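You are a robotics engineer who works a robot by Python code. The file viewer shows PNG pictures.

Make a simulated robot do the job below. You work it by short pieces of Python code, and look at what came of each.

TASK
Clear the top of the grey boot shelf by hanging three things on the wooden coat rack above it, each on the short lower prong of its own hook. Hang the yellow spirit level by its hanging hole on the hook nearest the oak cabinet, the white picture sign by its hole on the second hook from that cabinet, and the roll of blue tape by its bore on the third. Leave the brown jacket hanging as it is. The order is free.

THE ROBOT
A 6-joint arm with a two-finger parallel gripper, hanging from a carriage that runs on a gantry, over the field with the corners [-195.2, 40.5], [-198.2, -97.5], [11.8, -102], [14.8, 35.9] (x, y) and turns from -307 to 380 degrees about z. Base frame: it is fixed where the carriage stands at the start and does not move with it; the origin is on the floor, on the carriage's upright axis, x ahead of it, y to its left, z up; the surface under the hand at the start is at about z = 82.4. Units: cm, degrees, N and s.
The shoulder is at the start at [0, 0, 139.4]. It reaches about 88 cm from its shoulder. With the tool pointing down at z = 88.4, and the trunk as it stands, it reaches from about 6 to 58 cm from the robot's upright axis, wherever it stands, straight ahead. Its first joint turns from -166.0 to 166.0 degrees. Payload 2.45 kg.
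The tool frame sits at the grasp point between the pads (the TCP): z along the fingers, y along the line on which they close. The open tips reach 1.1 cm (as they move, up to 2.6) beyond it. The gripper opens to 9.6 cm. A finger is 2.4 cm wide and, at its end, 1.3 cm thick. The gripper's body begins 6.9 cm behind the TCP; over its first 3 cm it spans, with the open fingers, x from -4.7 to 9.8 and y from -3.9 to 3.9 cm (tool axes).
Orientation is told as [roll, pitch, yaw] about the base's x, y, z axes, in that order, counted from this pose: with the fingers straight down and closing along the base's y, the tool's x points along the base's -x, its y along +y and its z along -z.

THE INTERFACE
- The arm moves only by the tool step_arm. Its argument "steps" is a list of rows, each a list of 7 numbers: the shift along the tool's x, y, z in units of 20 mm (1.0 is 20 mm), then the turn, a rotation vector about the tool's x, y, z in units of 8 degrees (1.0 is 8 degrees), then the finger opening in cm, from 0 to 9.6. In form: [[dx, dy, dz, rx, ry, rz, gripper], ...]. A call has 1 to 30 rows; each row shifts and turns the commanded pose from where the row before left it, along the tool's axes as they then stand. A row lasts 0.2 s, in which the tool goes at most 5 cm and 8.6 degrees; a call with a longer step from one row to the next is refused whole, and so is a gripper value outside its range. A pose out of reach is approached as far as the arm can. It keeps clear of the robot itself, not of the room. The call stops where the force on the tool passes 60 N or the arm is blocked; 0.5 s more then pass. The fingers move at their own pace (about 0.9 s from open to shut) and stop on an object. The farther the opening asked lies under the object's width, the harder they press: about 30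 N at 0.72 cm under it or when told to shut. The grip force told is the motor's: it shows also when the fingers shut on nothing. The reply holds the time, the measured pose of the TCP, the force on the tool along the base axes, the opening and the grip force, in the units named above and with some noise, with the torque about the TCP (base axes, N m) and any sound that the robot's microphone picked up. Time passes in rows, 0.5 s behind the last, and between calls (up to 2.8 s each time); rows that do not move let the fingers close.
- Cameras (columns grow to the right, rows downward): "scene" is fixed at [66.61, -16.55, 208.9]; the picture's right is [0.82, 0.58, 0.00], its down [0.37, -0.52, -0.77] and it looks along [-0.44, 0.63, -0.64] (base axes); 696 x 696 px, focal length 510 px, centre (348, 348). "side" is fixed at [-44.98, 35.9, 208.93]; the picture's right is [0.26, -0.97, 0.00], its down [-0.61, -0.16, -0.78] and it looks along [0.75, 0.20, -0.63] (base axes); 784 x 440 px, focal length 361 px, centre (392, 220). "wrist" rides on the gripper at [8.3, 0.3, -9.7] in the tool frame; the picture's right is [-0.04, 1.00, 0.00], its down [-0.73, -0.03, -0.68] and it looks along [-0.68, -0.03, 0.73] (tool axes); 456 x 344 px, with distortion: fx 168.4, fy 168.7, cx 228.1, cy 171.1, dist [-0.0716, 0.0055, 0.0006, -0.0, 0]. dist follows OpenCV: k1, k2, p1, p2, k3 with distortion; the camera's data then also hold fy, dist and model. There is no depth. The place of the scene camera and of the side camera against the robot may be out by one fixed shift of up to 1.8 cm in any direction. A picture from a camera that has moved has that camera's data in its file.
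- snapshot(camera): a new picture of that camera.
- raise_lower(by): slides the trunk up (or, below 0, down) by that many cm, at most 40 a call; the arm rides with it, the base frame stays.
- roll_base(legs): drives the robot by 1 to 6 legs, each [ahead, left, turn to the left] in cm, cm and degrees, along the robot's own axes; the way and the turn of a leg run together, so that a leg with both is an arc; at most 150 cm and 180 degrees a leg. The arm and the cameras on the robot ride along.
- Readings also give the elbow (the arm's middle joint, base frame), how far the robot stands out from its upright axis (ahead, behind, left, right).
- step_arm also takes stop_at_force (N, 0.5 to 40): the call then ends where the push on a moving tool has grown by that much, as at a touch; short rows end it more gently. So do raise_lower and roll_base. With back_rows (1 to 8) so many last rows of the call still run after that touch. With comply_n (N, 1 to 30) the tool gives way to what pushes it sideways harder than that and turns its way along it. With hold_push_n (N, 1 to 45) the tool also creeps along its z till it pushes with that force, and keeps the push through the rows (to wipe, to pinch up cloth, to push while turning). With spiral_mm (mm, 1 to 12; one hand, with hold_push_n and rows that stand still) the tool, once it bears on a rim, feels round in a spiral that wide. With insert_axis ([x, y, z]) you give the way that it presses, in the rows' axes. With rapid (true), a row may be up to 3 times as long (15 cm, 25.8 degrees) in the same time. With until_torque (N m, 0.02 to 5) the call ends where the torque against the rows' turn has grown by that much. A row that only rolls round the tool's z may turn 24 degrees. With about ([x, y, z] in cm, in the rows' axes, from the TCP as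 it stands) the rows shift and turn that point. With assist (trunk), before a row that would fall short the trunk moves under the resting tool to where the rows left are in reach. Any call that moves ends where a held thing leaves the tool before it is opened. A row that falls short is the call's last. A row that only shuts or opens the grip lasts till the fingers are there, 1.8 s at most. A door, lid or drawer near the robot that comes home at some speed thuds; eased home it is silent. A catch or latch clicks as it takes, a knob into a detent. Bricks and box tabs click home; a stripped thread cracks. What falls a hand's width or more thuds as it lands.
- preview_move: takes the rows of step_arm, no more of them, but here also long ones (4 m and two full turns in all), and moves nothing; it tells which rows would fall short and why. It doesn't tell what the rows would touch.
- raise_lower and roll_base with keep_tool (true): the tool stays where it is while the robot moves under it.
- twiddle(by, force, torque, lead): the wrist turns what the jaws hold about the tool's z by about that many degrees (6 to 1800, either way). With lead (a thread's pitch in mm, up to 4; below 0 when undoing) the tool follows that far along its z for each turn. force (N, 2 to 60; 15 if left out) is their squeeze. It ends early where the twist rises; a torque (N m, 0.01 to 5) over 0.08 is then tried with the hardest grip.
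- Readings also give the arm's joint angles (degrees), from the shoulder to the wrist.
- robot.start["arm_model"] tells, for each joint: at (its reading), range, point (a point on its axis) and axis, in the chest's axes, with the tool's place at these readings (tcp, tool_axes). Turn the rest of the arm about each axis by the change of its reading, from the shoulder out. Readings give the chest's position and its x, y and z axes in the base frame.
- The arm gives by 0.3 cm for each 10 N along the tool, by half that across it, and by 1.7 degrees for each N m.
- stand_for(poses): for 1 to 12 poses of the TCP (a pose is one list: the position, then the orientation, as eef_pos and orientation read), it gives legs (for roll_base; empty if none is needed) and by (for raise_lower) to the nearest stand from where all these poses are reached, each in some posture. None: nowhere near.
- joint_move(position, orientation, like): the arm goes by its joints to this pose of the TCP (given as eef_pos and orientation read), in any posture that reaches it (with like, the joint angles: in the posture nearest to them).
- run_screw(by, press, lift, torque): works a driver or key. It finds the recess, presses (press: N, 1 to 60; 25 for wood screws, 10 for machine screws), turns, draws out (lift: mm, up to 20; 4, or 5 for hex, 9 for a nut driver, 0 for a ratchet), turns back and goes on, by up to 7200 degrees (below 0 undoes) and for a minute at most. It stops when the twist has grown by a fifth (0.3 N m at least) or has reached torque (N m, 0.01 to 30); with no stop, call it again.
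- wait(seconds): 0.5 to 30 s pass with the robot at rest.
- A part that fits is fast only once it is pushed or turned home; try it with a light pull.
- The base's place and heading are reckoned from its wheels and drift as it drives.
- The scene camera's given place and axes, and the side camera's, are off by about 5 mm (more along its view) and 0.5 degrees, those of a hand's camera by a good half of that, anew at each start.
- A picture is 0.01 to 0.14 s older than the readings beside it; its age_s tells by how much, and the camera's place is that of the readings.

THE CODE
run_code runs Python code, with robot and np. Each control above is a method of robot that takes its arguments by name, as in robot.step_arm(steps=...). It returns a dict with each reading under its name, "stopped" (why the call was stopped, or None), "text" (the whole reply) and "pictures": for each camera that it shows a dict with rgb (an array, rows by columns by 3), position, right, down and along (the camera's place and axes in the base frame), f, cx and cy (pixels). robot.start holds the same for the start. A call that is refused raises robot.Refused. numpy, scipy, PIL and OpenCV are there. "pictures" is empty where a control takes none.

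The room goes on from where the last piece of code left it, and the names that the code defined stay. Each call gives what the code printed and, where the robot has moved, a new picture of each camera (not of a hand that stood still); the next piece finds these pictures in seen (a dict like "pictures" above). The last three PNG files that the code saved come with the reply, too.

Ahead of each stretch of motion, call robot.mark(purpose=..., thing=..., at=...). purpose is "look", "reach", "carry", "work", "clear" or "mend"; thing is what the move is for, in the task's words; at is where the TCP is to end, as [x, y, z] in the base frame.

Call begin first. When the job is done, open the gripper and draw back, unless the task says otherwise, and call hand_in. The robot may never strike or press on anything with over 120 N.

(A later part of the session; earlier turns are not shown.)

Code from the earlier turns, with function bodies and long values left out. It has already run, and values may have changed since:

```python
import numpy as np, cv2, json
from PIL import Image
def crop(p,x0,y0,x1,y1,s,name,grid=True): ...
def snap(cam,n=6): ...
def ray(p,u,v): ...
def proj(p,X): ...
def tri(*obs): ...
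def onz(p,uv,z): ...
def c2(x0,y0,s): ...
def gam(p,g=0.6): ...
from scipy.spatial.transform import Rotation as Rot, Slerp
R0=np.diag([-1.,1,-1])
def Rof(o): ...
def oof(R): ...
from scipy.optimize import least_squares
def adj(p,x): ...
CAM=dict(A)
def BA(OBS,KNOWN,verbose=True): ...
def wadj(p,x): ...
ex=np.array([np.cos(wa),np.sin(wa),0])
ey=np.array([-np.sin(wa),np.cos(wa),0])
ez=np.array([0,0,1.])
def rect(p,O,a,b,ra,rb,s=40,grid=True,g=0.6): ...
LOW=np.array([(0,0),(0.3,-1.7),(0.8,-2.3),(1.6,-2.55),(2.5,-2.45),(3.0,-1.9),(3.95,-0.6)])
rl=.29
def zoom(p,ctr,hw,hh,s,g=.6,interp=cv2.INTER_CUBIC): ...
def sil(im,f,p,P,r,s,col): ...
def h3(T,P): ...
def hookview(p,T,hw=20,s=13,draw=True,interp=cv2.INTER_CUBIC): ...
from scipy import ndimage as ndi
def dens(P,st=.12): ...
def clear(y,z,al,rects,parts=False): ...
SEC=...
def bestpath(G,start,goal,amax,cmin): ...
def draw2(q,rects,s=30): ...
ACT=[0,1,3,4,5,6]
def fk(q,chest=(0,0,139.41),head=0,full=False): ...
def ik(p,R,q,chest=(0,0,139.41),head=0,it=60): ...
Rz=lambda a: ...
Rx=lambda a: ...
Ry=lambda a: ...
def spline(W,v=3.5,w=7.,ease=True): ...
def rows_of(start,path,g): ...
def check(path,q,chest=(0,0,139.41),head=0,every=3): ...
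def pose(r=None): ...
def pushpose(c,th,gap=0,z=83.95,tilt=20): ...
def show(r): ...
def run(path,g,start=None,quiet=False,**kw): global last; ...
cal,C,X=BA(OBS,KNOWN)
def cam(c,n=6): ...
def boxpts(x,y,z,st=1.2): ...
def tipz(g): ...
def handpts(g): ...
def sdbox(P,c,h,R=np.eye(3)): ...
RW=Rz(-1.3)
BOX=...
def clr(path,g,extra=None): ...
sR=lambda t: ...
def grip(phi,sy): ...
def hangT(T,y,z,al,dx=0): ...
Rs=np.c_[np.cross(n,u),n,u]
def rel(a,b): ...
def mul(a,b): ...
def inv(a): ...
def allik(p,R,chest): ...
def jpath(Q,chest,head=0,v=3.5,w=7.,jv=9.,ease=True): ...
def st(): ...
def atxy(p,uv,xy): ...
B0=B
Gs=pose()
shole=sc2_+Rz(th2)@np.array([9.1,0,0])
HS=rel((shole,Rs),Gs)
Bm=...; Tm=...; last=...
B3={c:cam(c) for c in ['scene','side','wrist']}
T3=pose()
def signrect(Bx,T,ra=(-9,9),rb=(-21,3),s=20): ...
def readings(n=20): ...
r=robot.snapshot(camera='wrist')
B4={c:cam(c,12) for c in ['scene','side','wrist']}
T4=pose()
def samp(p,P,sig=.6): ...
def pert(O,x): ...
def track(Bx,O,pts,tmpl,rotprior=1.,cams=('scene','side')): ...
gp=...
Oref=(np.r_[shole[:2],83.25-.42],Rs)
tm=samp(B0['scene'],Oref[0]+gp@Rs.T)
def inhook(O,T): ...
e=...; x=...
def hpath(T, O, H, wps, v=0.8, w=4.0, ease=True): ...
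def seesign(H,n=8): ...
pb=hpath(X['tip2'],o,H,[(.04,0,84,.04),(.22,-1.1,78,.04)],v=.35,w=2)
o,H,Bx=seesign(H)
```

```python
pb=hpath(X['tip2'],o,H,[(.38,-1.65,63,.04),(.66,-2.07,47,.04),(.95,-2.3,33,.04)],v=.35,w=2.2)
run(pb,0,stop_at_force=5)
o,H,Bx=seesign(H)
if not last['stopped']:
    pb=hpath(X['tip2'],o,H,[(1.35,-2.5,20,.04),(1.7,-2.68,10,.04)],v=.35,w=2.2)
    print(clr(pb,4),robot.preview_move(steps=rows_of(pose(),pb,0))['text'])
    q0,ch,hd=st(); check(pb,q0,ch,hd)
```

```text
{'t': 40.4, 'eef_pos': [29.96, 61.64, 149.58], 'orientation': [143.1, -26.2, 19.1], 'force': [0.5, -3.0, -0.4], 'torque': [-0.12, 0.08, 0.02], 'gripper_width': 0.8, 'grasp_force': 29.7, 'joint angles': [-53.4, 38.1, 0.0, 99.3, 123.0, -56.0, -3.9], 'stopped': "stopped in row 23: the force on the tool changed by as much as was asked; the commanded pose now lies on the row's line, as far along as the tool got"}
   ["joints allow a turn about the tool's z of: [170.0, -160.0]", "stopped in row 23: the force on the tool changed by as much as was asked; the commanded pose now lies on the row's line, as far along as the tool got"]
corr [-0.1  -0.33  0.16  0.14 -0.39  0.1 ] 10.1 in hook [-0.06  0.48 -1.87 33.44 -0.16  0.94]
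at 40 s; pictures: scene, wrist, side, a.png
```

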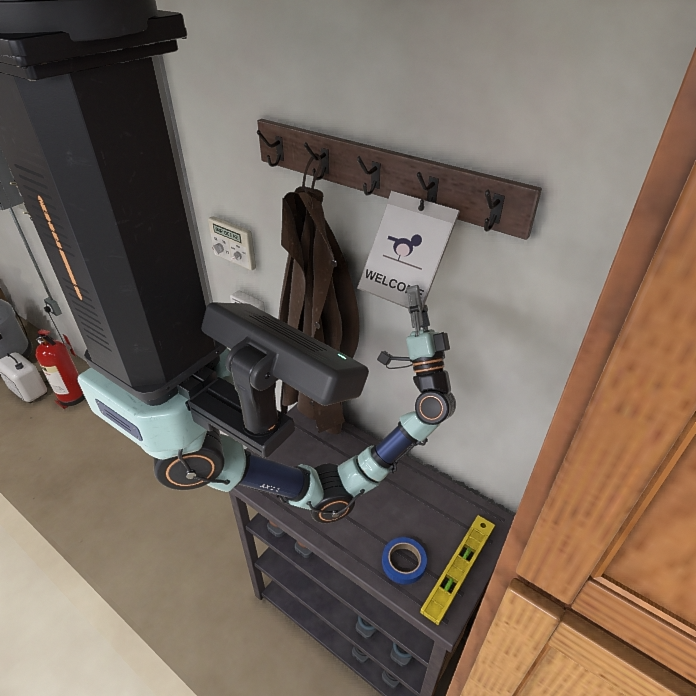

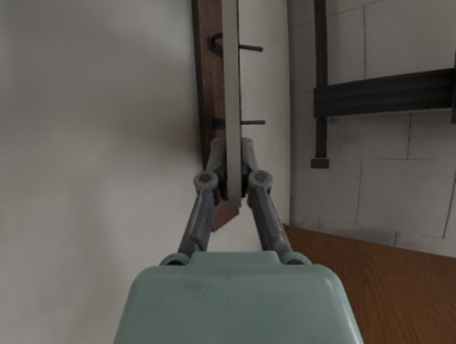

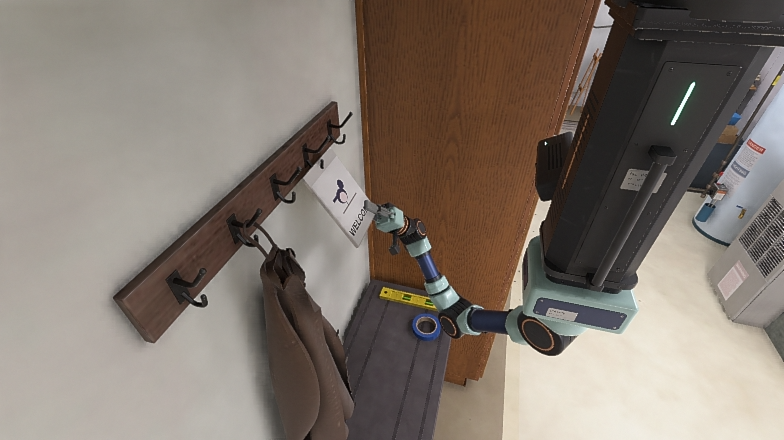

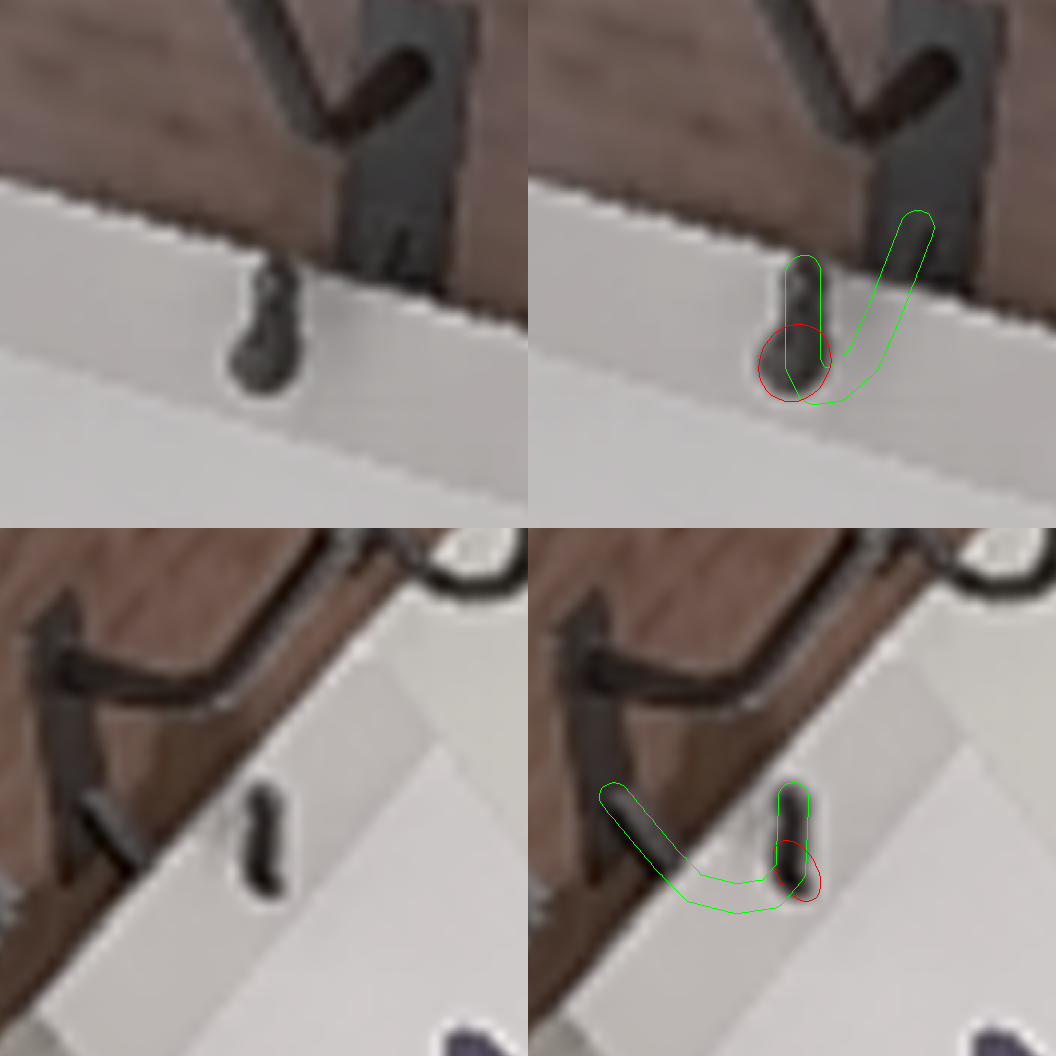

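```python
def hpath2(T,O,H,wps,**kw):
    # O: thing as the fixed cameras see it. Offsets between camera and robot count as fixed in the room.
    Or=mul(pose(),inv(H)); d=Or[0]-O[0]
    W=[Or]+[hangT(T+d,*a) for a in wps]
    return [mul(o,H) for o in spline(W,**kw)]
for a in [(.48,-1.87,33.4),(.55,-1.98,42),(.85,-2.27,41),(1.15,-2.42,30),(1.4,-2.52,20),(1.7,-2.65,10)]: print(a,clear(*a,SEC['sign']))
print(inhook(mul(pose(),inv(HS)),X['tip2']))
pb=hpath2(X['tip2'],o,HS,[(.55,-1.98,41,0),(.85,-2.27,41,.02),(1.2,-2.45,30,.02)],v=.25,w=2.2)
robot.mark(purpose='mend',thing='white picture sign',at=pb[-1][0].tolist())
run(pb,0,stop_at_force=6)
o,H,Bx=seesign(HS)
```

```text
(0.48, -1.87, 33.4) -0.010910658079435143
(0.55, -1.98, 42) 0.14564968535295347
(0.85, -2.27, 41) 0.16046775469005625
(1.15, -2.42, 30) 0.1470485631803944
(1.4, -2.52, 20) 0.13565285263424737
(1.7, -2.65, 10) 0.07988812480232188
[-0.09  0.69 -1.54 32.42  0.04  1.62]
{'t': 44.2, 'eef_pos': [29.96, 63.0, 148.79], 'orientation': [145.2, -28.2, 16.4], 'force': [-0.3, 0.6, -1.2], 'torque': [-0.07, -0.07, -0.02], 'gripper_width': 0.8, 'grasp_force': 30.3, 'joint angles': [-54.3, 38.8, 0.0, 95.4, 125.3, -57.7, -11.2], 'stopped': None}
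   ["joints allow a turn about the tool's z of: [180.0, -160.0]"]
corr [ 0.13 -0.31 -0.4  -0.85 -0.3  -0.63] 10.1 in hook [-0.05  1.28 -2.48 30.86 -0.44 -1.17]
at 44 s; pictures: scene, wrist, side, a.png
```

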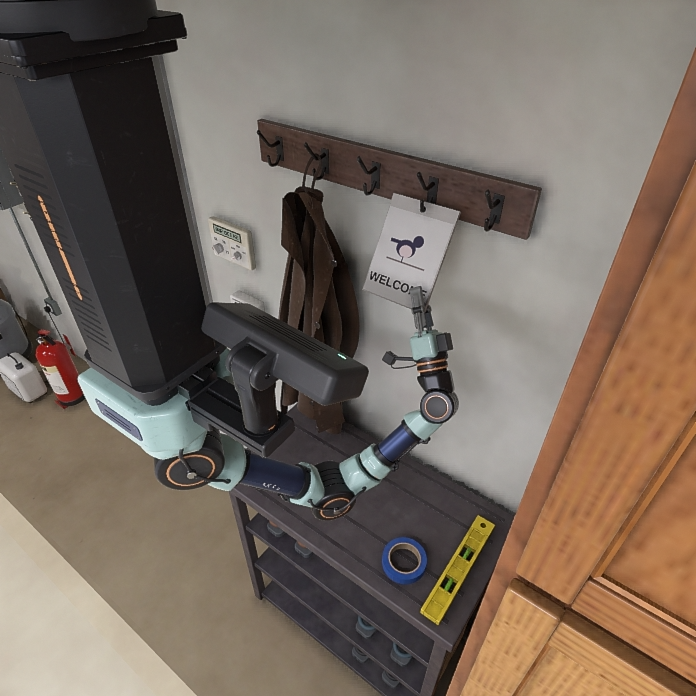

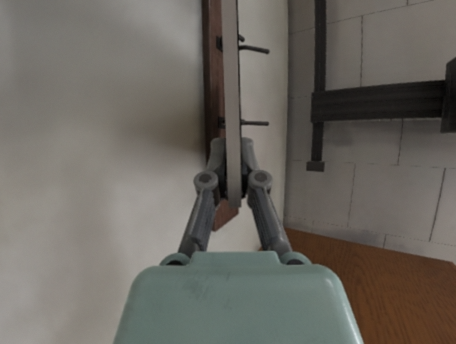

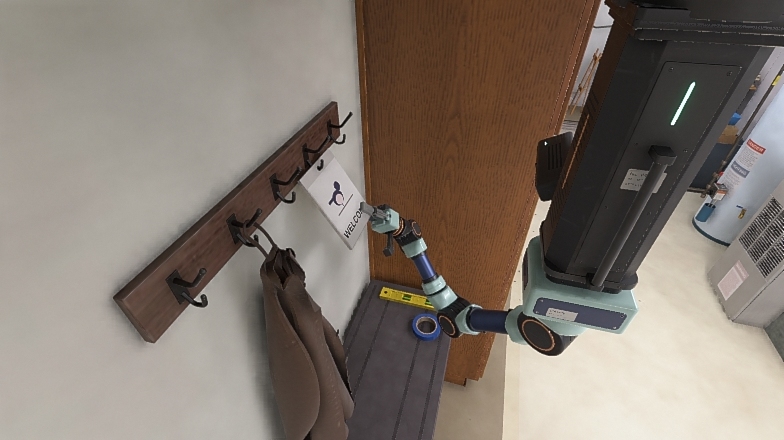

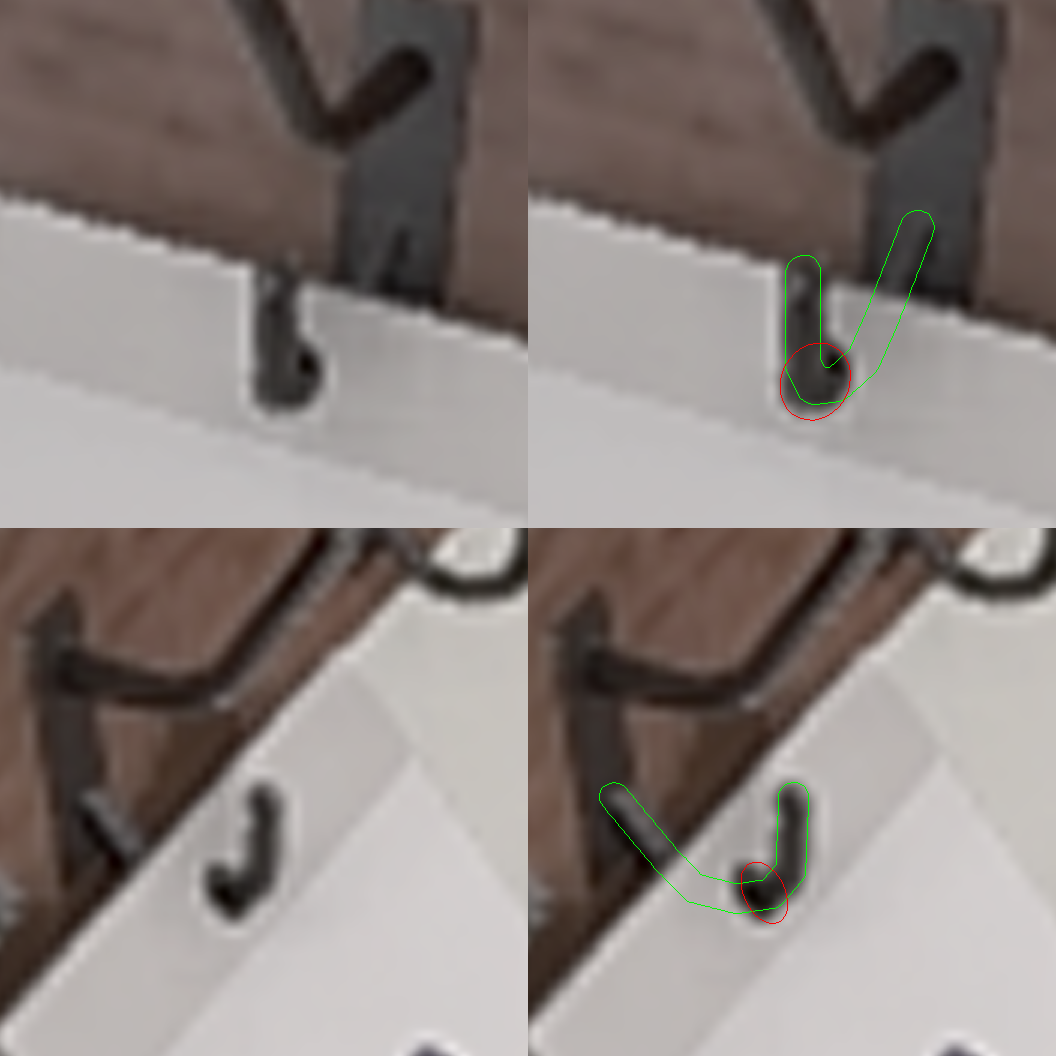

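```python
pb=hpath2(X['tip2'],o,HS,[(1.55,-2.6,20,.02),(1.75,-2.72,9,.02)],v=.35,w=2.5)
out=spline([pb[-1],(pb[-1][0]-7*pb[-1][1][:,2],pb[-1][1])],v=1.5)
cl=clr(pb+out,4); pv=robot.preview_move(steps=rows_of(pose(),pb+out,0))['text']; print(cl,pv)
q0,ch,hd=st(); check(pb+out,q0,ch,hd)
if cl['wall'][0]>1.5 and pv.startswith('every'):
    robot.mark(purpose='carry',thing='white picture sign',at=pb[-1][0].tolist())
    run(pb,0,stop_at_force=5)
    o,H,Bx=seesign(HS)
```

```text
{'shelf': (32.3, 17), 'wall': (2.2, 10), 'cab': (9.7, 17), 'jacket': (18.2, 6), 'hooks': (11.1, 0)} every row is in reach
0 [ 30.   63.2 148.7] [-55.  39.  94. 126. -58. -13.] err0.00 dq2 elb [ 28.  34. 114.] wr [ 42.  54. 132.]
3 [ 30.   65.1 147.7] [-57.  42.  85. 134. -63. -26.] err0.00 dq5 elb [ 27.  35. 115.] wr [ 42.  57. 131.]
6 [ 30.1  67.3 146.9] [-59.  47.  72. 142. -70. -39.] err0.00 dq4 elb [ 27.  37. 118.] wr [ 42.  62. 129.]
9 [ 30.1  69.2 146.5] [-61.  53.  58. 146. -80. -50.] err0.00 dq4 elb [ 28.  40. 121.] wr [ 42.  66. 128.]
12 [ 30.9  69.2 145.3] [-61.  53.  54. 147. -83. -52.] err0.00 dq1 elb [ 28.  40. 121.] wr [ 43.  66. 127.]
15 [ 33.1  68.6 141.8] [-59.  54.  47. 148. -90. -54.] err0.00 dq3 elb [ 29.  39. 121.] wr [ 45.  65. 123.]
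17 [ 33.9  68.4 140.6] [-58.  54.  44. 148. -93. -55.] err0.00 dq1 elb [ 30.  39. 122.] wr [ 46.  65. 122.]
max dq 5
{'t': 47.5, 'eef_pos': [30.33, 69.36, 146.38], 'orientation': [169.2, -32.4, 4.6], 'force': [-0.3, -1.0, -1.1], 'torque': [-0.01, -0.08, 0.06], 'gripper_width': 0.8, 'grasp_force': 30.1, 'joint angles': [-61.2, 53.6, 0.0, 55.9, 146.8, -81.4, -51.3], 'stopped': None}
   ["joints allow a turn about the tool's z of: [220.0, -120.0]"]
corr [ 0.01 -0.31 -0.22 -0.79 -0.22 -0.53] 9.6 in hook [ 0.06  1.67 -2.58  9.7  -0.34 -0.58]
at 48 s; pictures: scene, wrist, side, a.png
```

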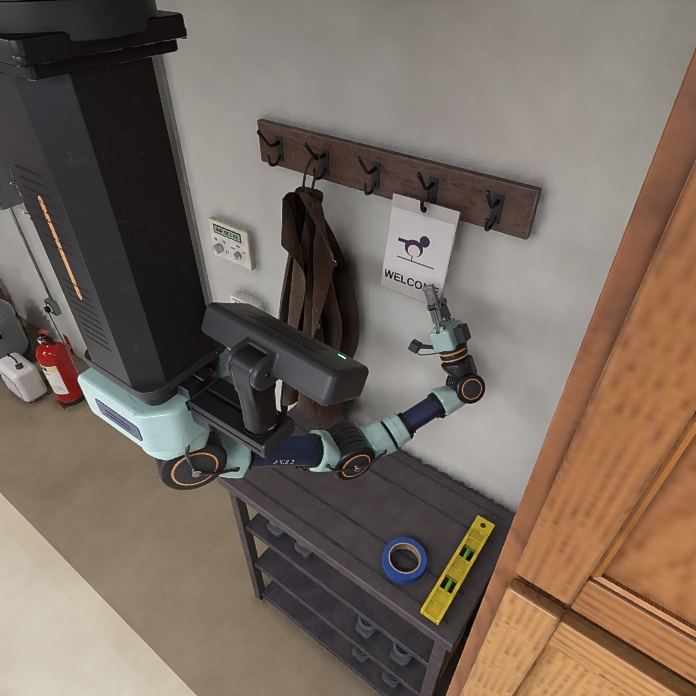

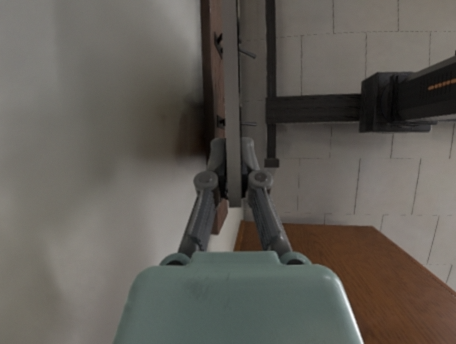

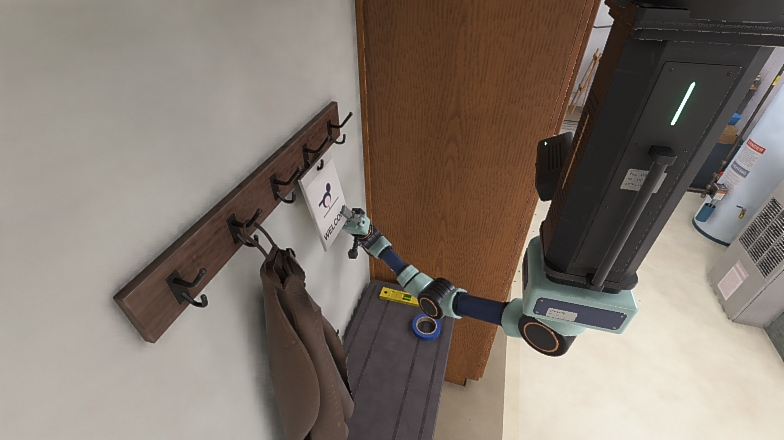

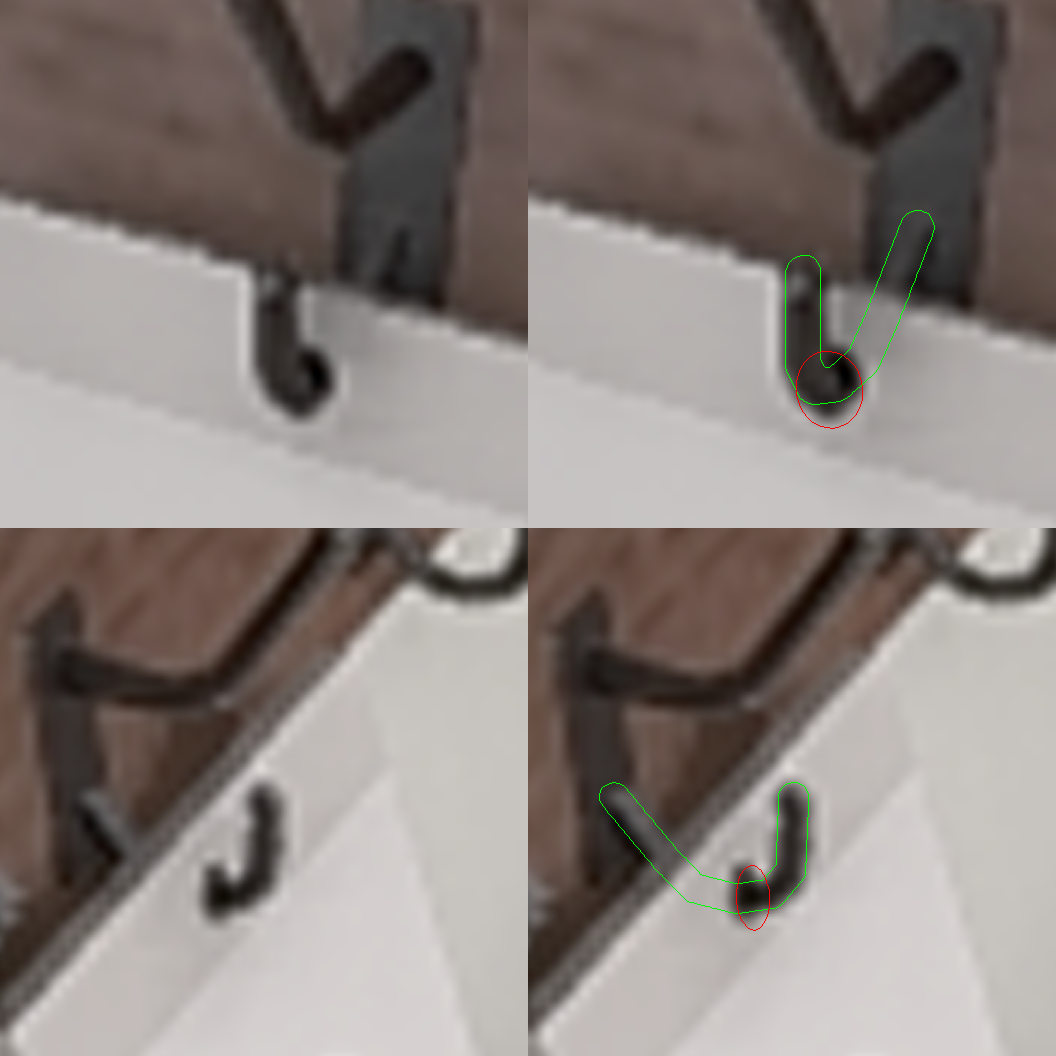

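```python
p0,Rc=pose(); pe=p0-8*Rc[:,2]
robot.mark(purpose='clear',thing='white picture sign',at=pe.tolist())
out=[(p0,Rc)]*3+spline([(p0,Rc),(pe,Rc)],v=1.8)
gg=np.interp(np.arange(len(out)),[0,4],[1.6,5.2])
run(out,gg)
```

```text
{'t': 50.6, 'eef_pos': [34.55, 68.21, 139.82], 'orientation': [169.2, -32.5, 4.6], 'force': [0.2, 0.7, -0.1], 'torque': [-0.04, 0.01, 0.01], 'gripper_width': 5.17, 'grasp_force': 0.0, 'joint angles': [-57.2, 55.5, 0.0, 39.6, 147.7, -95.6, -55.8], 'stopped': None}
   ["joints allow a turn about the tool's z of: [220.0, -110.0]"]
at 51 s; pictures: scene, wrist, side
```

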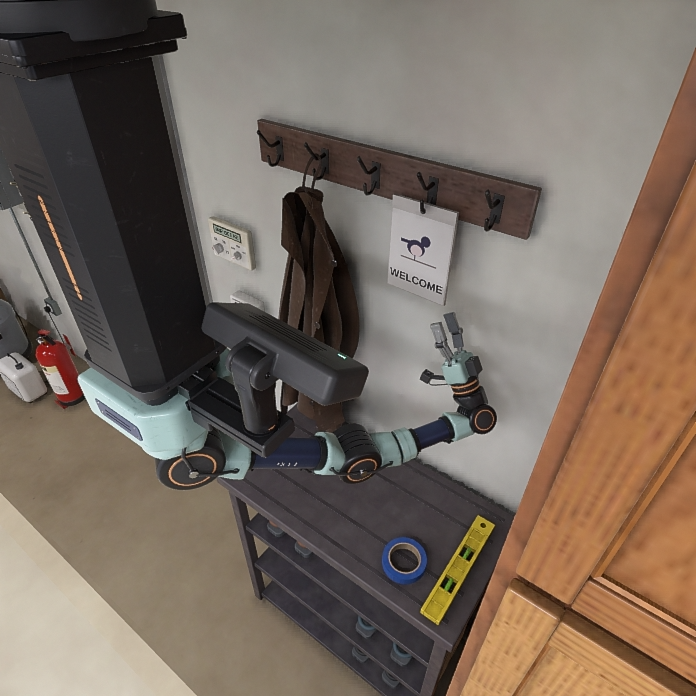

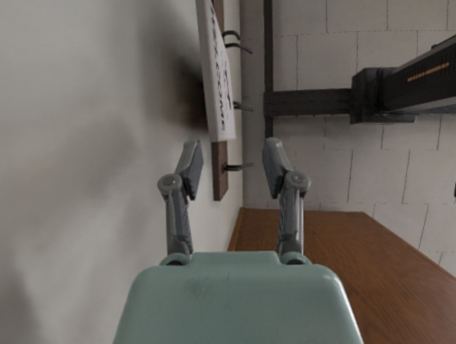

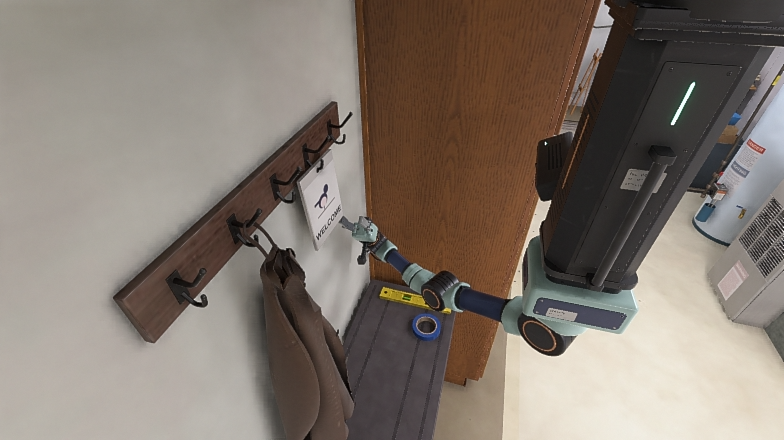

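```python
def vline(*obs):
    M=np.zeros((2,2));b=np.zeros(2)
    for p,uv in obs:
        o,d=ray(p,*uv); d=d[:2]/np.linalg.norm(d[:2]); Q=np.eye(2)-np.outer(d,d); M+=Q;b+=Q@o[:2]
    return np.linalg.solve(M,b)
print('cab back edge',vline((B0['wrist'],(300,125.5)),(B3['wrist'],(200,222))),vline((C['side'],(366,230)),(B3['wrist'],(200,222))),vline((C['side'],(366,230)),(C['scene'],(600,300))))
print('cab front edge',vline((B0['wrist'],(340,275)),(C['side'],(518,255))))
thl=-1.45; lh=np.array([55.26,64.3,83.3]); Rl=Rz(thl)@Rx(-90)
def lgrip(beta,dist,yaw,zlow=82.65,g=5.2):
    R=Rz(thl)@Rx(beta)@Rz(yaw)@R0; b=np.radians(beta)
    p=lh-dist*Rl[:,2]; p[2]=zlow+tipz(g)*np.cos(b)+1.2*np.sin(b); return p,R
q0,ch,hd=st()
for beta in(40,45,50):
    G=lgrip(beta,13,-90); H=rel((lh,Rl),G); print('--',beta,G[0],[q[ACT].round() for q in allik(*G,ch)], 'low',(G[0]+boxpts((-4.7,4.7),(-4,4),(-15,-6.9))@G[1].T)[:,2].min())
    for a in[(-1.2,.15,25),(0,-.5,60),(.1,-.7,68),(1.1,-2.1,30),(1.7,-2.5,3)]:
        T=mul(hangT(X['tip1']+[0,.3,.35],*a),H); print(a,T[0],[q[ACT].round() for q in allik(*T,ch)])
```

```text
cab back edge [65.43 73.96] [67.36 75.89] [61.57 73.77]
cab front edge [71.92 12.16]
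-- 40 [54.93 51.3  85.08] [array([-30.,  24.,  60.,  37., -66., 112.])] low 87.3405262244589
(-1.2, 0.15, 25) [ 38.45  61.87 155.22] []
(0, -0.5, 60) [ 38.36  58.03 160.64] []
(0.1, -0.7, 68) [ 38.35  57.56 162.18] []
(1.1, -2.1, 30) [ 38.48  63.24 153.63] []
(1.7, -2.5, 3) [ 38.62  69.42 150.71] [array([ -57.,   40.,  105., -117.,   28.,  -40.]), array([-57.,  40., 105.,  63., -28., 140.])]
-- 45 [54.93 51.3  85.03] [array([-28.,  24.,  59.,  43., -64., 107.])] low 86.58144004644083
(-1.2, 0.15, 25) [ 38.45  61.92 155.2 ] []
(0, -0.5, 60) [ 38.36  58.05 160.6 ] []
(0.1, -0.7, 68) [ 38.35  57.58 162.13] []
(1.1, -2.1, 30) [ 38.48  63.28 153.61] []
(1.7, -2.5, 3) [ 38.62  69.47 150.71] [array([ -58.,   40.,  102., -102.,   23.,  -55.]), array([-58.,  40., 102.,  78., -23., 125.])]
-- 50 [54.93 51.3  84.96] [array([-27.,  23.,  57.,  50., -62., 101.])] low 85.79243323580096
(-1.2, 0.15, 25) [ 38.45  61.98 155.17] [array([-49.,  45., 122.,  45., -55., 170.])]
(0, -0.5, 60) [ 38.36  58.09 160.54] []
(0.1, -0.7, 68) [ 38.35  57.6  162.07] []
(1.1, -2.1, 30) [ 38.48  63.34 153.57] [array([-50.,  46., 121.,  43., -60., 170.])]
(1.7, -2.5, 3) [ 38.62  69.54 150.71] [array([-59.,  40.,  99., -82.,  20., -76.]), array([-59.,  40.,  99.,  98., -20., 104.])]
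at 51 s; pictures: none, as the robot has not moved
```

```python
BOX['cab']=(np.array([96.3,45,110]),np.array([30,32,110]),RW)
BOX['hsign']=(X['tip2']+1.7*ey-12*ez,np.array([7.8,1.5,11]),RW)
tc=np.array([42.76,44.02,83.5]); Rt=RW@Rx(-90); Ot=(tc+3.8*Rt[:,2],Rt)   # origin: inner top of the bore, mid width
def tgrip(yaw): return np.r_[(tc-4.72*Rt[:,2])[:2],82.7+2.55],RW@Rz(yaw)@R0
G=lgrip(27,13,90); HL=rel((lh,Rl),G); print(G[0],[q[ACT].round() for q in allik(*G,ch)],(G[0]+boxpts((4.7,9.8),(-1.5,1.9),(-12.5,-8))@G[1].T)[:,2].min())
for sx,sy in[(13,13),(13,5),(13,2),(13,-1),(8,3)]:
    c_=np.array([sx,sy,139.3]); print('--',sx,sy)
    q=np.array([-60,60,0,90,30,-80,0.])
    for a in[(-6,0,25),(-1.2,.15,25),(0,-.5,60),(.1,-.7,68),(1.1,-2.1,30),(1.7,-2.5,2)]:
        T=mul(hangT(X['tip1']+[0,.3,.35],*a),HL); q,e=ik(*T,q,c_); print(a,q[ACT].round(),round(e,2))
    for yaw in(0,180):
        HT=rel(Ot,tgrip(yaw)); print('tape',yaw,[q[ACT].round() for q in allik(*tgrip(yaw),c_)],[[q[ACT].round() for q in allik(*mul(hangT(X['tip3'],*a),HT),c_)] for a in[(-3,1.5,24),(1,-.3,35),(1.7,-1.3,0)]])
```

```text
[54.93 51.3  85.12] [array([-34.,  28.,  59.,  23., -72., -59.])] 87.7982151748141
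-- 13 13
(-6, 0, 25) [-41.  58. 127.  47. -91.   3.] 0.0
(-1.2, 0.15, 25) [-47.  59. 120.  42. -87.  -1.] 0.0
(0, -0.5, 60) [ -46.   89.   97.   45. -115.    5.] 6.35
(0.1, -0.7, 68) [ -47.   96.   87.   44. -115.    3.] 9.64
(1.1, -2.1, 30) [-48.  60. 117.  40. -91.  -2.] 0.0
(1.7, -2.5, 2) [-55.  43. 109.  46. -43. -22.] 0.0
tape 0 [array([ -42.,    9.,   93.,    0., -102.,   43.])] [[], [], [array([-94.,  61., 121.,  -6., -92.,  90.])]]
tape 180 [array([ -42.,    9.,   93.,    0., -102., -137.])] [[], [], [array([-94.,  61., 121.,  -6., -92., -90.])]]
-- 13 5
(-6, 0, 25) [-50.  59. 115.  39. -84.  -3.] 0.0
(-1.2, 0.15, 25) [-54.  61. 107.  35. -78.  -7.] 0.0
(0, -0.5, 60) [ -54.   90.   83.   33. -115.   -4.] 1.31
(0.1, -0.7, 68) [ -55.   98.   72.   30. -115.   -7.] 3.84
(1.1, -2.1, 30) [-55.  62. 104.  34. -81.  -8.] 0.0
(1.7, -2.5, 2) [-61.  50.  92.  49. -35. -31.] 0.0
tape 0 [array([-49.,  19.,  79.,   0., -98.,  50.])] [[], [], [array([-94.,  64., 104.,  -5., -78.,  91.])]]
tape 180 [array([ -49.,   19.,   79.,    0.,  -98., -130.])] [[], [], [array([-94.,  64., 104.,  -5., -78., -89.])]]
-- 13 2
(-6, 0, 25) [-53.  60. 110.  36. -80.  -6.] 0.0
(-1.2, 0.15, 25) [-57.  63. 101.  34. -74.  -9.] 0.0
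(0, -0.5, 60) [ -56.   91.   77.   29. -113.   -7.] 0.0
(0.1, -0.7, 68) [ -57.   99.   65.   26. -115.   -9.] 1.12
(1.1, -2.1, 30) [-57.  64.  98.  32. -77. -10.] 0.0
(1.7, -2.5, 2) [-62.  54.  84.  52. -31. -36.] 0.0
tape 0 [array([-52.,  23.,  73.,   0., -96.,  53.])] [[array([ -94.,   84.,   94.,   -5., -112.,   90.])], [array([ -93.,   90.,   78.,   -4., -113.,   91.])], [array([-93.,  66.,  97.,  -5., -72.,  91.])]]
tape 180 [array([ -52.,   23.,   73.,    0.,  -96., -127.])] [[array([ -94.,   84.,   94.,   -5., -112.,  -90.])], [array([ -93.,   90.,   78.,   -4., -113.,  -89.])], [array([-93.,  66.,  97.,  -5., -72., -89.])]]
-- 13 -1
(-6, 0, 25) [-55.  62. 105.  34. -77.  -8.] 0.0
(-1.2, 0.15, 25) [-58.  64.  95.  32. -70. -11.] 0.0
(0, -0.5, 60) [ -58.   93.   70.   27. -108.   -9.] 0.0
(0.1, -0.7, 68) [ -59.  101.   57.   24. -111.  -11.] 0.0
(1.1, -2.1, 30) [-59.  66.  91.  31. -73. -11.] 0.0
(1.7, -2.5, 2) [-64.  57.  76.  57. -27. -43.] 0.0
tape 0 [array([-54.,  27.,  66.,   0., -93.,  55.])] [[array([ -94.,   85.,   88.,   -5., -106.,   91.])], [array([ -93.,   92.,   69.,   -4., -107.,   91.])], [array([-93.,  68.,  89.,  -5., -67.,  92.])]]
tape 180 [array([ -54.,   27.,   66.,    0.,  -93., -125.])] [[array([ -94.,   85.,   88.,   -5., -106.,  -89.])], [array([ -93.,   92.,   69.,   -4., -107.,  -89.])], [array([-93.,  68.,  89.,  -5., -67., -88.])]]
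-- 8 3
(-6, 0, 25) [-47.  62. 105.  43. -78.  -9.] 0.0
(-1.2, 0.15, 25) [-51.  64.  96.  40. -72. -13.] 0.0
(0, -0.5, 60) [ -51.   93.   71.   33. -110.  -11.] 0.0
(0.1, -0.7, 68) [ -52.  101.   58.   30. -114.  -14.] 0.0
(1.1, -2.1, 30) [-52.  66.  93.  38. -76. -13.] 0.0
(1.7, -2.5, 2) [-57.  56.  79.  63. -32. -44.] 0.0
tape 0 [array([-46.,  28.,  65.,   0., -93.,  48.])] [[array([ -87.,   83.,   96.,    2., -114.,   90.])], [], [array([-87.,  65.,  99.,   2., -74.,  90.])]]
tape 180 [array([ -46.,   28.,   65.,    0.,  -93., -132.])] [[array([ -87.,   83.,   96.,    2., -114.,  -90.])], [], [array([-87.,  65.,  99.,   2., -74., -90.])]]
at 51 s; pictures: none, as the robot has not moved
```

```python
G=lgrip(30,13.3,90)
BOX['level']=(lh-13.5*Rl[:,2],np.array([2.6,15.6,1]),Rz(thl)); BOX['tape']=(tc,np.array([5.6,5.6,1.2]),RW)
q0,ch,hd=st(); q0,_=ik(*pose(),q0,ch,hd)
preL=(G[0]+np.array([0,-.5,7.5]),G[1])
q4,e=ik(*preL,[-34,28,0,59,23,-72,-59],ch,hd); print(q4,e)
best=None
for q1 in ([-44,40,0,66,125,-92,-56],[-42,38,0,70,120,-90,-56],[-40,36,0,74,120,-90,-56],[-38,34,0,76,120,-90,-56]):
    pa=jpath([q0,q1,q4],ch,hd,v=4.5,w=8); cl=clr(pa,7.6); print(q1,len(pa),cl,clr(pa[4:],7.6)['wall'])
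    if best is None and clr(pa[4:],7.6)['wall'][0]>3.5: best=pa
for p_,R_ in best[::2]: print(p_,R_[:,2])
```

```text
[-32.38  25.81   0.    76.29  24.69 -84.84 -54.74] 0.0007335448452963882
[-44, 40, 0, 66, 125, -92, -56] 20 {'shelf': (8.2, 19), 'wall': (2.3, 0), 'cab': (3.6, 8), 'jacket': (23.4, 0), 'hooks': (20.8, 0), 'hsign': (3.3, 0), 'level': (6.4, 19), 'tape': (6.1, 19)} (8.2, 3)
[-42, 38, 0, 70, 120, -90, -56] 20 {'shelf': (8.2, 19), 'wall': (2.3, 0), 'cab': (3.6, 8), 'jacket': (23.3, 0), 'hooks': (20.7, 0), 'hsign': (3.2, 0), 'level': (6.4, 19), 'tape': (6.1, 19)} (8.5, 3)
[-40, 36, 0, 74, 120, -90, -56] 20 {'shelf': (8.2, 19), 'wall': (2.4, 0), 'cab': (3.4, 8), 'jacket': (23.4, 0), 'hooks': (20.7, 0), 'hsign': (3.3, 0), 'level': (6.4, 19), 'tape': (6.1, 19)} (9.8, 4)
[-38, 34, 0, 76, 120, -90, -56] 20 {'shelf': (8.2, 19), 'wall': (2.5, 0), 'cab': (3.1, 7), 'jacket': (23.5, 0), 'hooks': (20.8, 0), 'hsign': (3.4, 0), 'level': (6.4, 19), 'tape': (6.1, 19)} (10.8, 5)
[ 34.92  67.54 139.19] [-0.56  0.16  0.81]
[ 36.46  64.13 136.15] [-0.65  0.27  0.7 ]
[ 37.57  61.92 131.71] [-0.7   0.45  0.55]
[ 38.64  62.7  125.54] [-0.69  0.63  0.36]
[ 40.36  62.88 119.01] [-0.64  0.76  0.14]
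[ 42.64  62.2  112.39] [-0.54  0.83 -0.1 ]
[ 45.34  60.55 106.05] [-0.42  0.84 -0.33]
[ 48.34  57.92 100.38] [-0.29  0.79 -0.55]
[51.56 54.48 95.78] [-0.14  0.67 -0.73]
[54.35 51.19 93.03] [-0.01  0.53 -0.85]
at 51 s; pictures: none, as the robot has not moved
```

```python
pa=jpath([q0,[-46,35,0,77,120,-90,-56],q4],ch,hd,v=4.5,w=8); cl=clr(pa,7.6); print(cl,clr(pa[4:],7.6))
if clr(pa[4:],7.6)['wall'][0]<4: pa=best
gg=np.interp(np.arange(len(pa)),[4,10],[5.2,7.6])
pv=robot.preview_move(steps=rows_of(pose(),pa+[G],7.6))['text']; print(pv)
if pv.startswith('every'):
    robot.mark(purpose='reach',thing='yellow spirit level',at=G[0].tolist())
    run(pa,gg); B5={c:cam(c,10) for c in ['scene','side','wrist']}; T5=pose()
    ims=[rect(p_,lh-.95*Rl[:,1],Rl[:,0],Rl[:,2],(-4.5,4.5),(-17,3.5),40,g=.8) for p_ in (B0['scene'],B5['wrist'])]
    Image.fromarray(np.hstack(ims)).save('a.png')
    Image.fromarray(rect(B5['wrist'],tc+[0,0,1.2],ex,ey,(-7,7),(-7,7),60,g=.8)).save('b.png')
```

```text
{'shelf': (8.2, 19), 'wall': (2.3, 0), 'cab': (5.1, 19), 'jacket': (21.3, 4), 'hooks': (20.7, 0), 'hsign': (2.9, 0), 'level': (6.4, 19), 'tape': (6.1, 19)} {'shelf': (8.2, 15), 'wall': (8.0, 4), 'cab': (5.1, 15), 'jacket': (21.3, 0), 'hooks': (27.5, 0), 'hsign': (8.9, 0), 'level': (6.4, 15), 'tape': (6.1, 15)}
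every row is in reach
{'t': 55.1, 'eef_pos': [54.86, 50.29, 92.54], 'orientation': [0.0, -30.1, 88.4], 'force': [0.3, -0.7, -0.9], 'torque': [0.03, 0.03, 0.02], 'gripper_width': 7.66, 'grasp_force': 0.1, 'joint angles': [-32.1, 25.6, 0.0, 76.4, 24.8, -84.9, -54.9], 'stopped': None}
   ["joints allow a turn about the tool's z of: [220.0, -110.0]"]
at 55 s; pictures: scene, wrist, side, a.png, b.png
```

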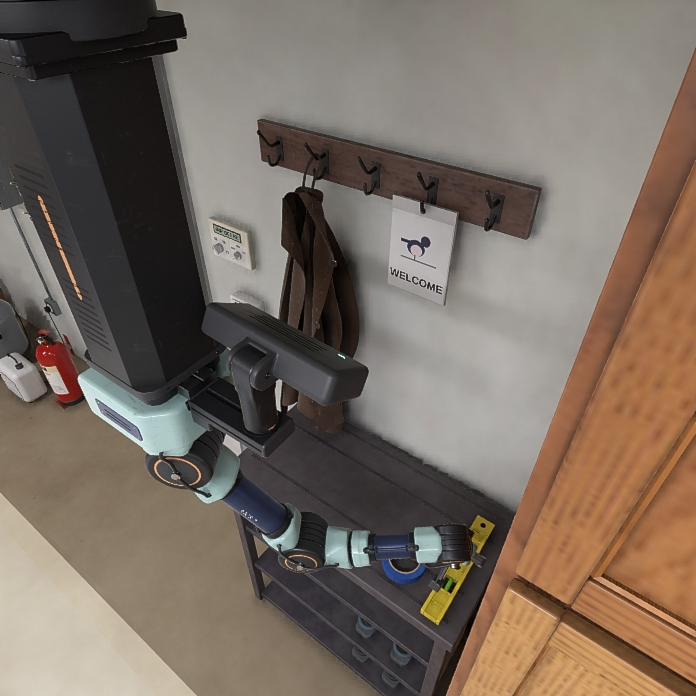

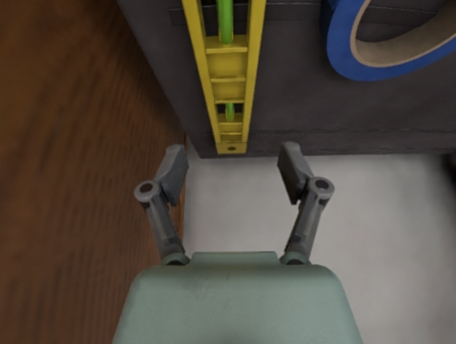

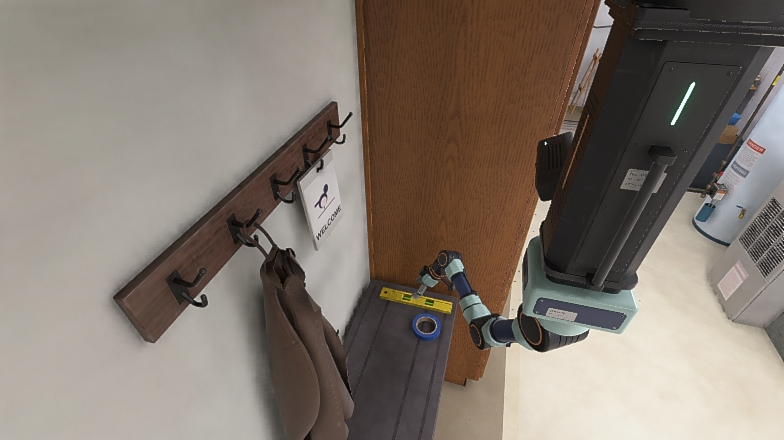

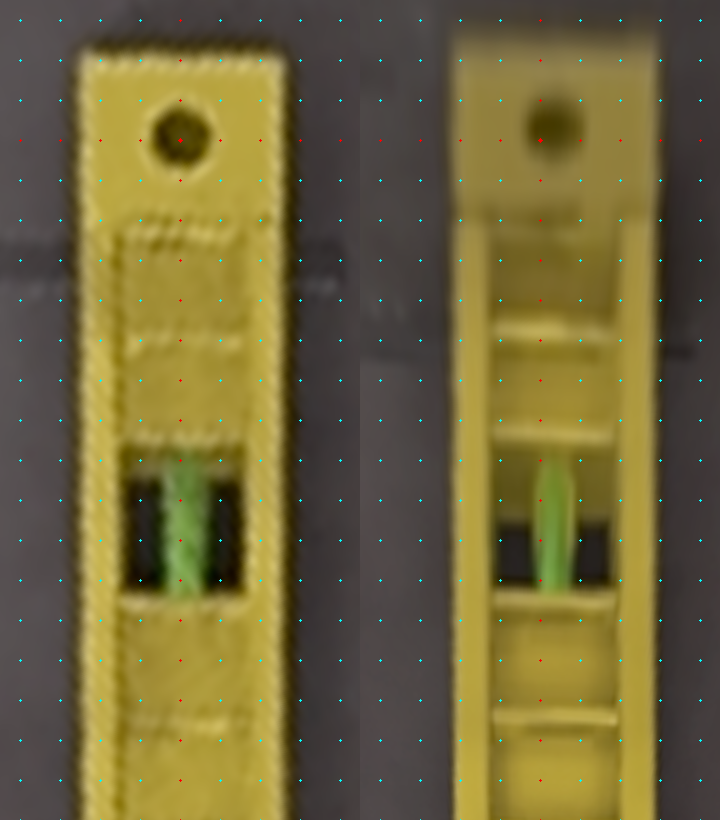

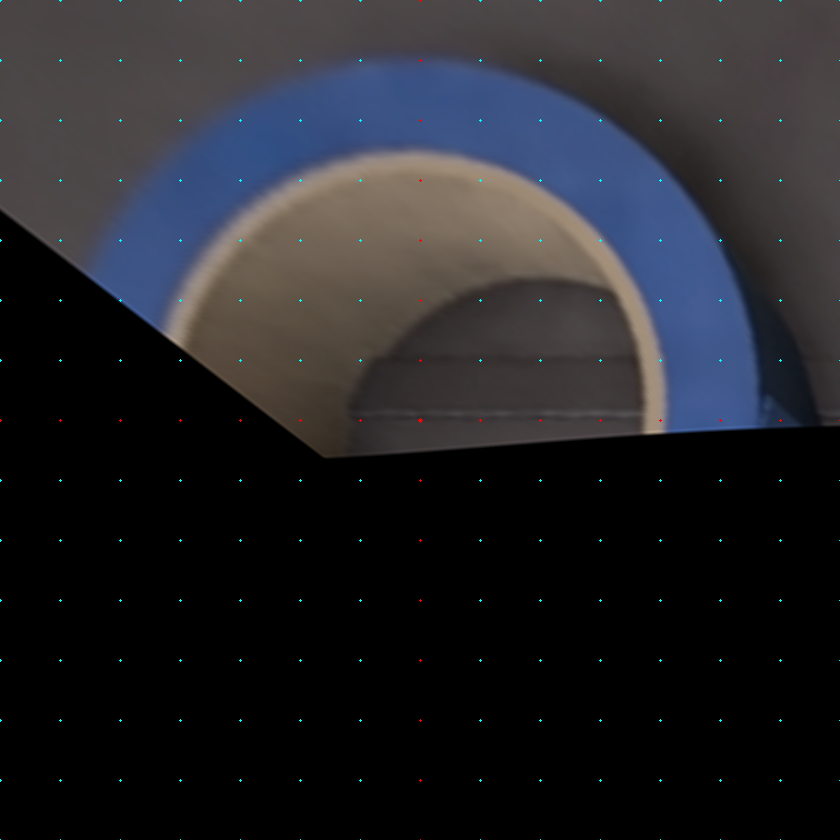

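```python
G=(G[0]+[.33,0,0],G[1])
run(spline([pose(),(G[0]+[0,0,1.2],G[1])],v=2.5),7.2,quiet=True)
run(spline([pose(),G],v=.8),7.2,stop_at_force=4)
Gp=pose()
run([Gp],0); Gl=pose(); B6={c:cam(c,10) for c in ['scene','side','wrist']}
if 4.6<last['gripper_width']<5.5:
    robot.mark(purpose='carry',thing='yellow spirit level',at=[38.6,69.6,150.5])
    run(spline([pose(),(Gl[0]+[-1,0,9],Gl[1])],v=3),0)
    B7={c:cam(c,10) for c in ['scene','side','wrist']}; T7=pose()
    ims=[rect(p_,lh-.95*Rl[:,1],Rl[:,0],Rl[:,2],(-4.5,4.5),(-17,3.5),32,g=.8) for p_ in (B0['scene'],B6['scene'],B0['side'],B6['side'])]
    Image.fromarray(np.hstack(ims)).save('a.png')
    crop(np.hstack([B6['wrist']['rgb'][:,150:310],B7['wrist']['rgb'][:,150:310]]),0,60,320,230,3.5,'b.png')
```

```text
{'t': 57.8, 'eef_pos': [55.19, 50.91, 85.08], 'orientation': [0.2, -30.0, 88.5], 'force': [0.7, -0.8, -0.3], 'torque': [0.0, 0.0, 0.01], 'gripper_width': 7.23, 'grasp_force': 0.0, 'joint angles': [-32.5, 27.6, 0.0, 59.1, 26.1, -70.9, -61.3], 'stopped': None}
   ["joints allow a turn about the tool's z of: [230.0, -110.0]"]
{'t': 59.0, 'eef_pos': [55.2, 50.91, 85.09], 'orientation': [0.2, -30.0, 88.5], 'force': [-0.2, -0.1, 0.0], 'torque': [0.3, 0.02, 0.06], 'gripper_width': 4.99, 'grasp_force': 29.6, 'joint angles': [-32.5, 27.6, 0.0, 59.1, 26.1, -70.9, -61.3], 'stopped': None}
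   ['mean force: [0.06, -0.02, 0.16]', "joints allow a turn about the tool's z of: [230.0, -110.0]"]
{'t': 60.9, 'eef_pos': [54.19, 50.93, 94.11], 'orientation': [0.1, -30.0, 88.5], 'force': [-0.8, 0.0, 0.9], 'torque': [0.02, 0.02, 0.02], 'gripper_width': 2.01, 'grasp_force': 2.3, 'joint angles': [-33.1, 25.5, 0.0, 79.3, 24.4, -87.0, -52.9], 'stopped': 'stopped in row 6: the held thing left the tool; the commanded pose is now the measured one'}
   ["joints allow a turn about the tool's z of: [220.0, -120.0]", 'stopped in row 6: the held thing left the tool; the commanded pose is now the measured one']
at 61 s; pictures: scene, wrist, side, a.png, b.png
```

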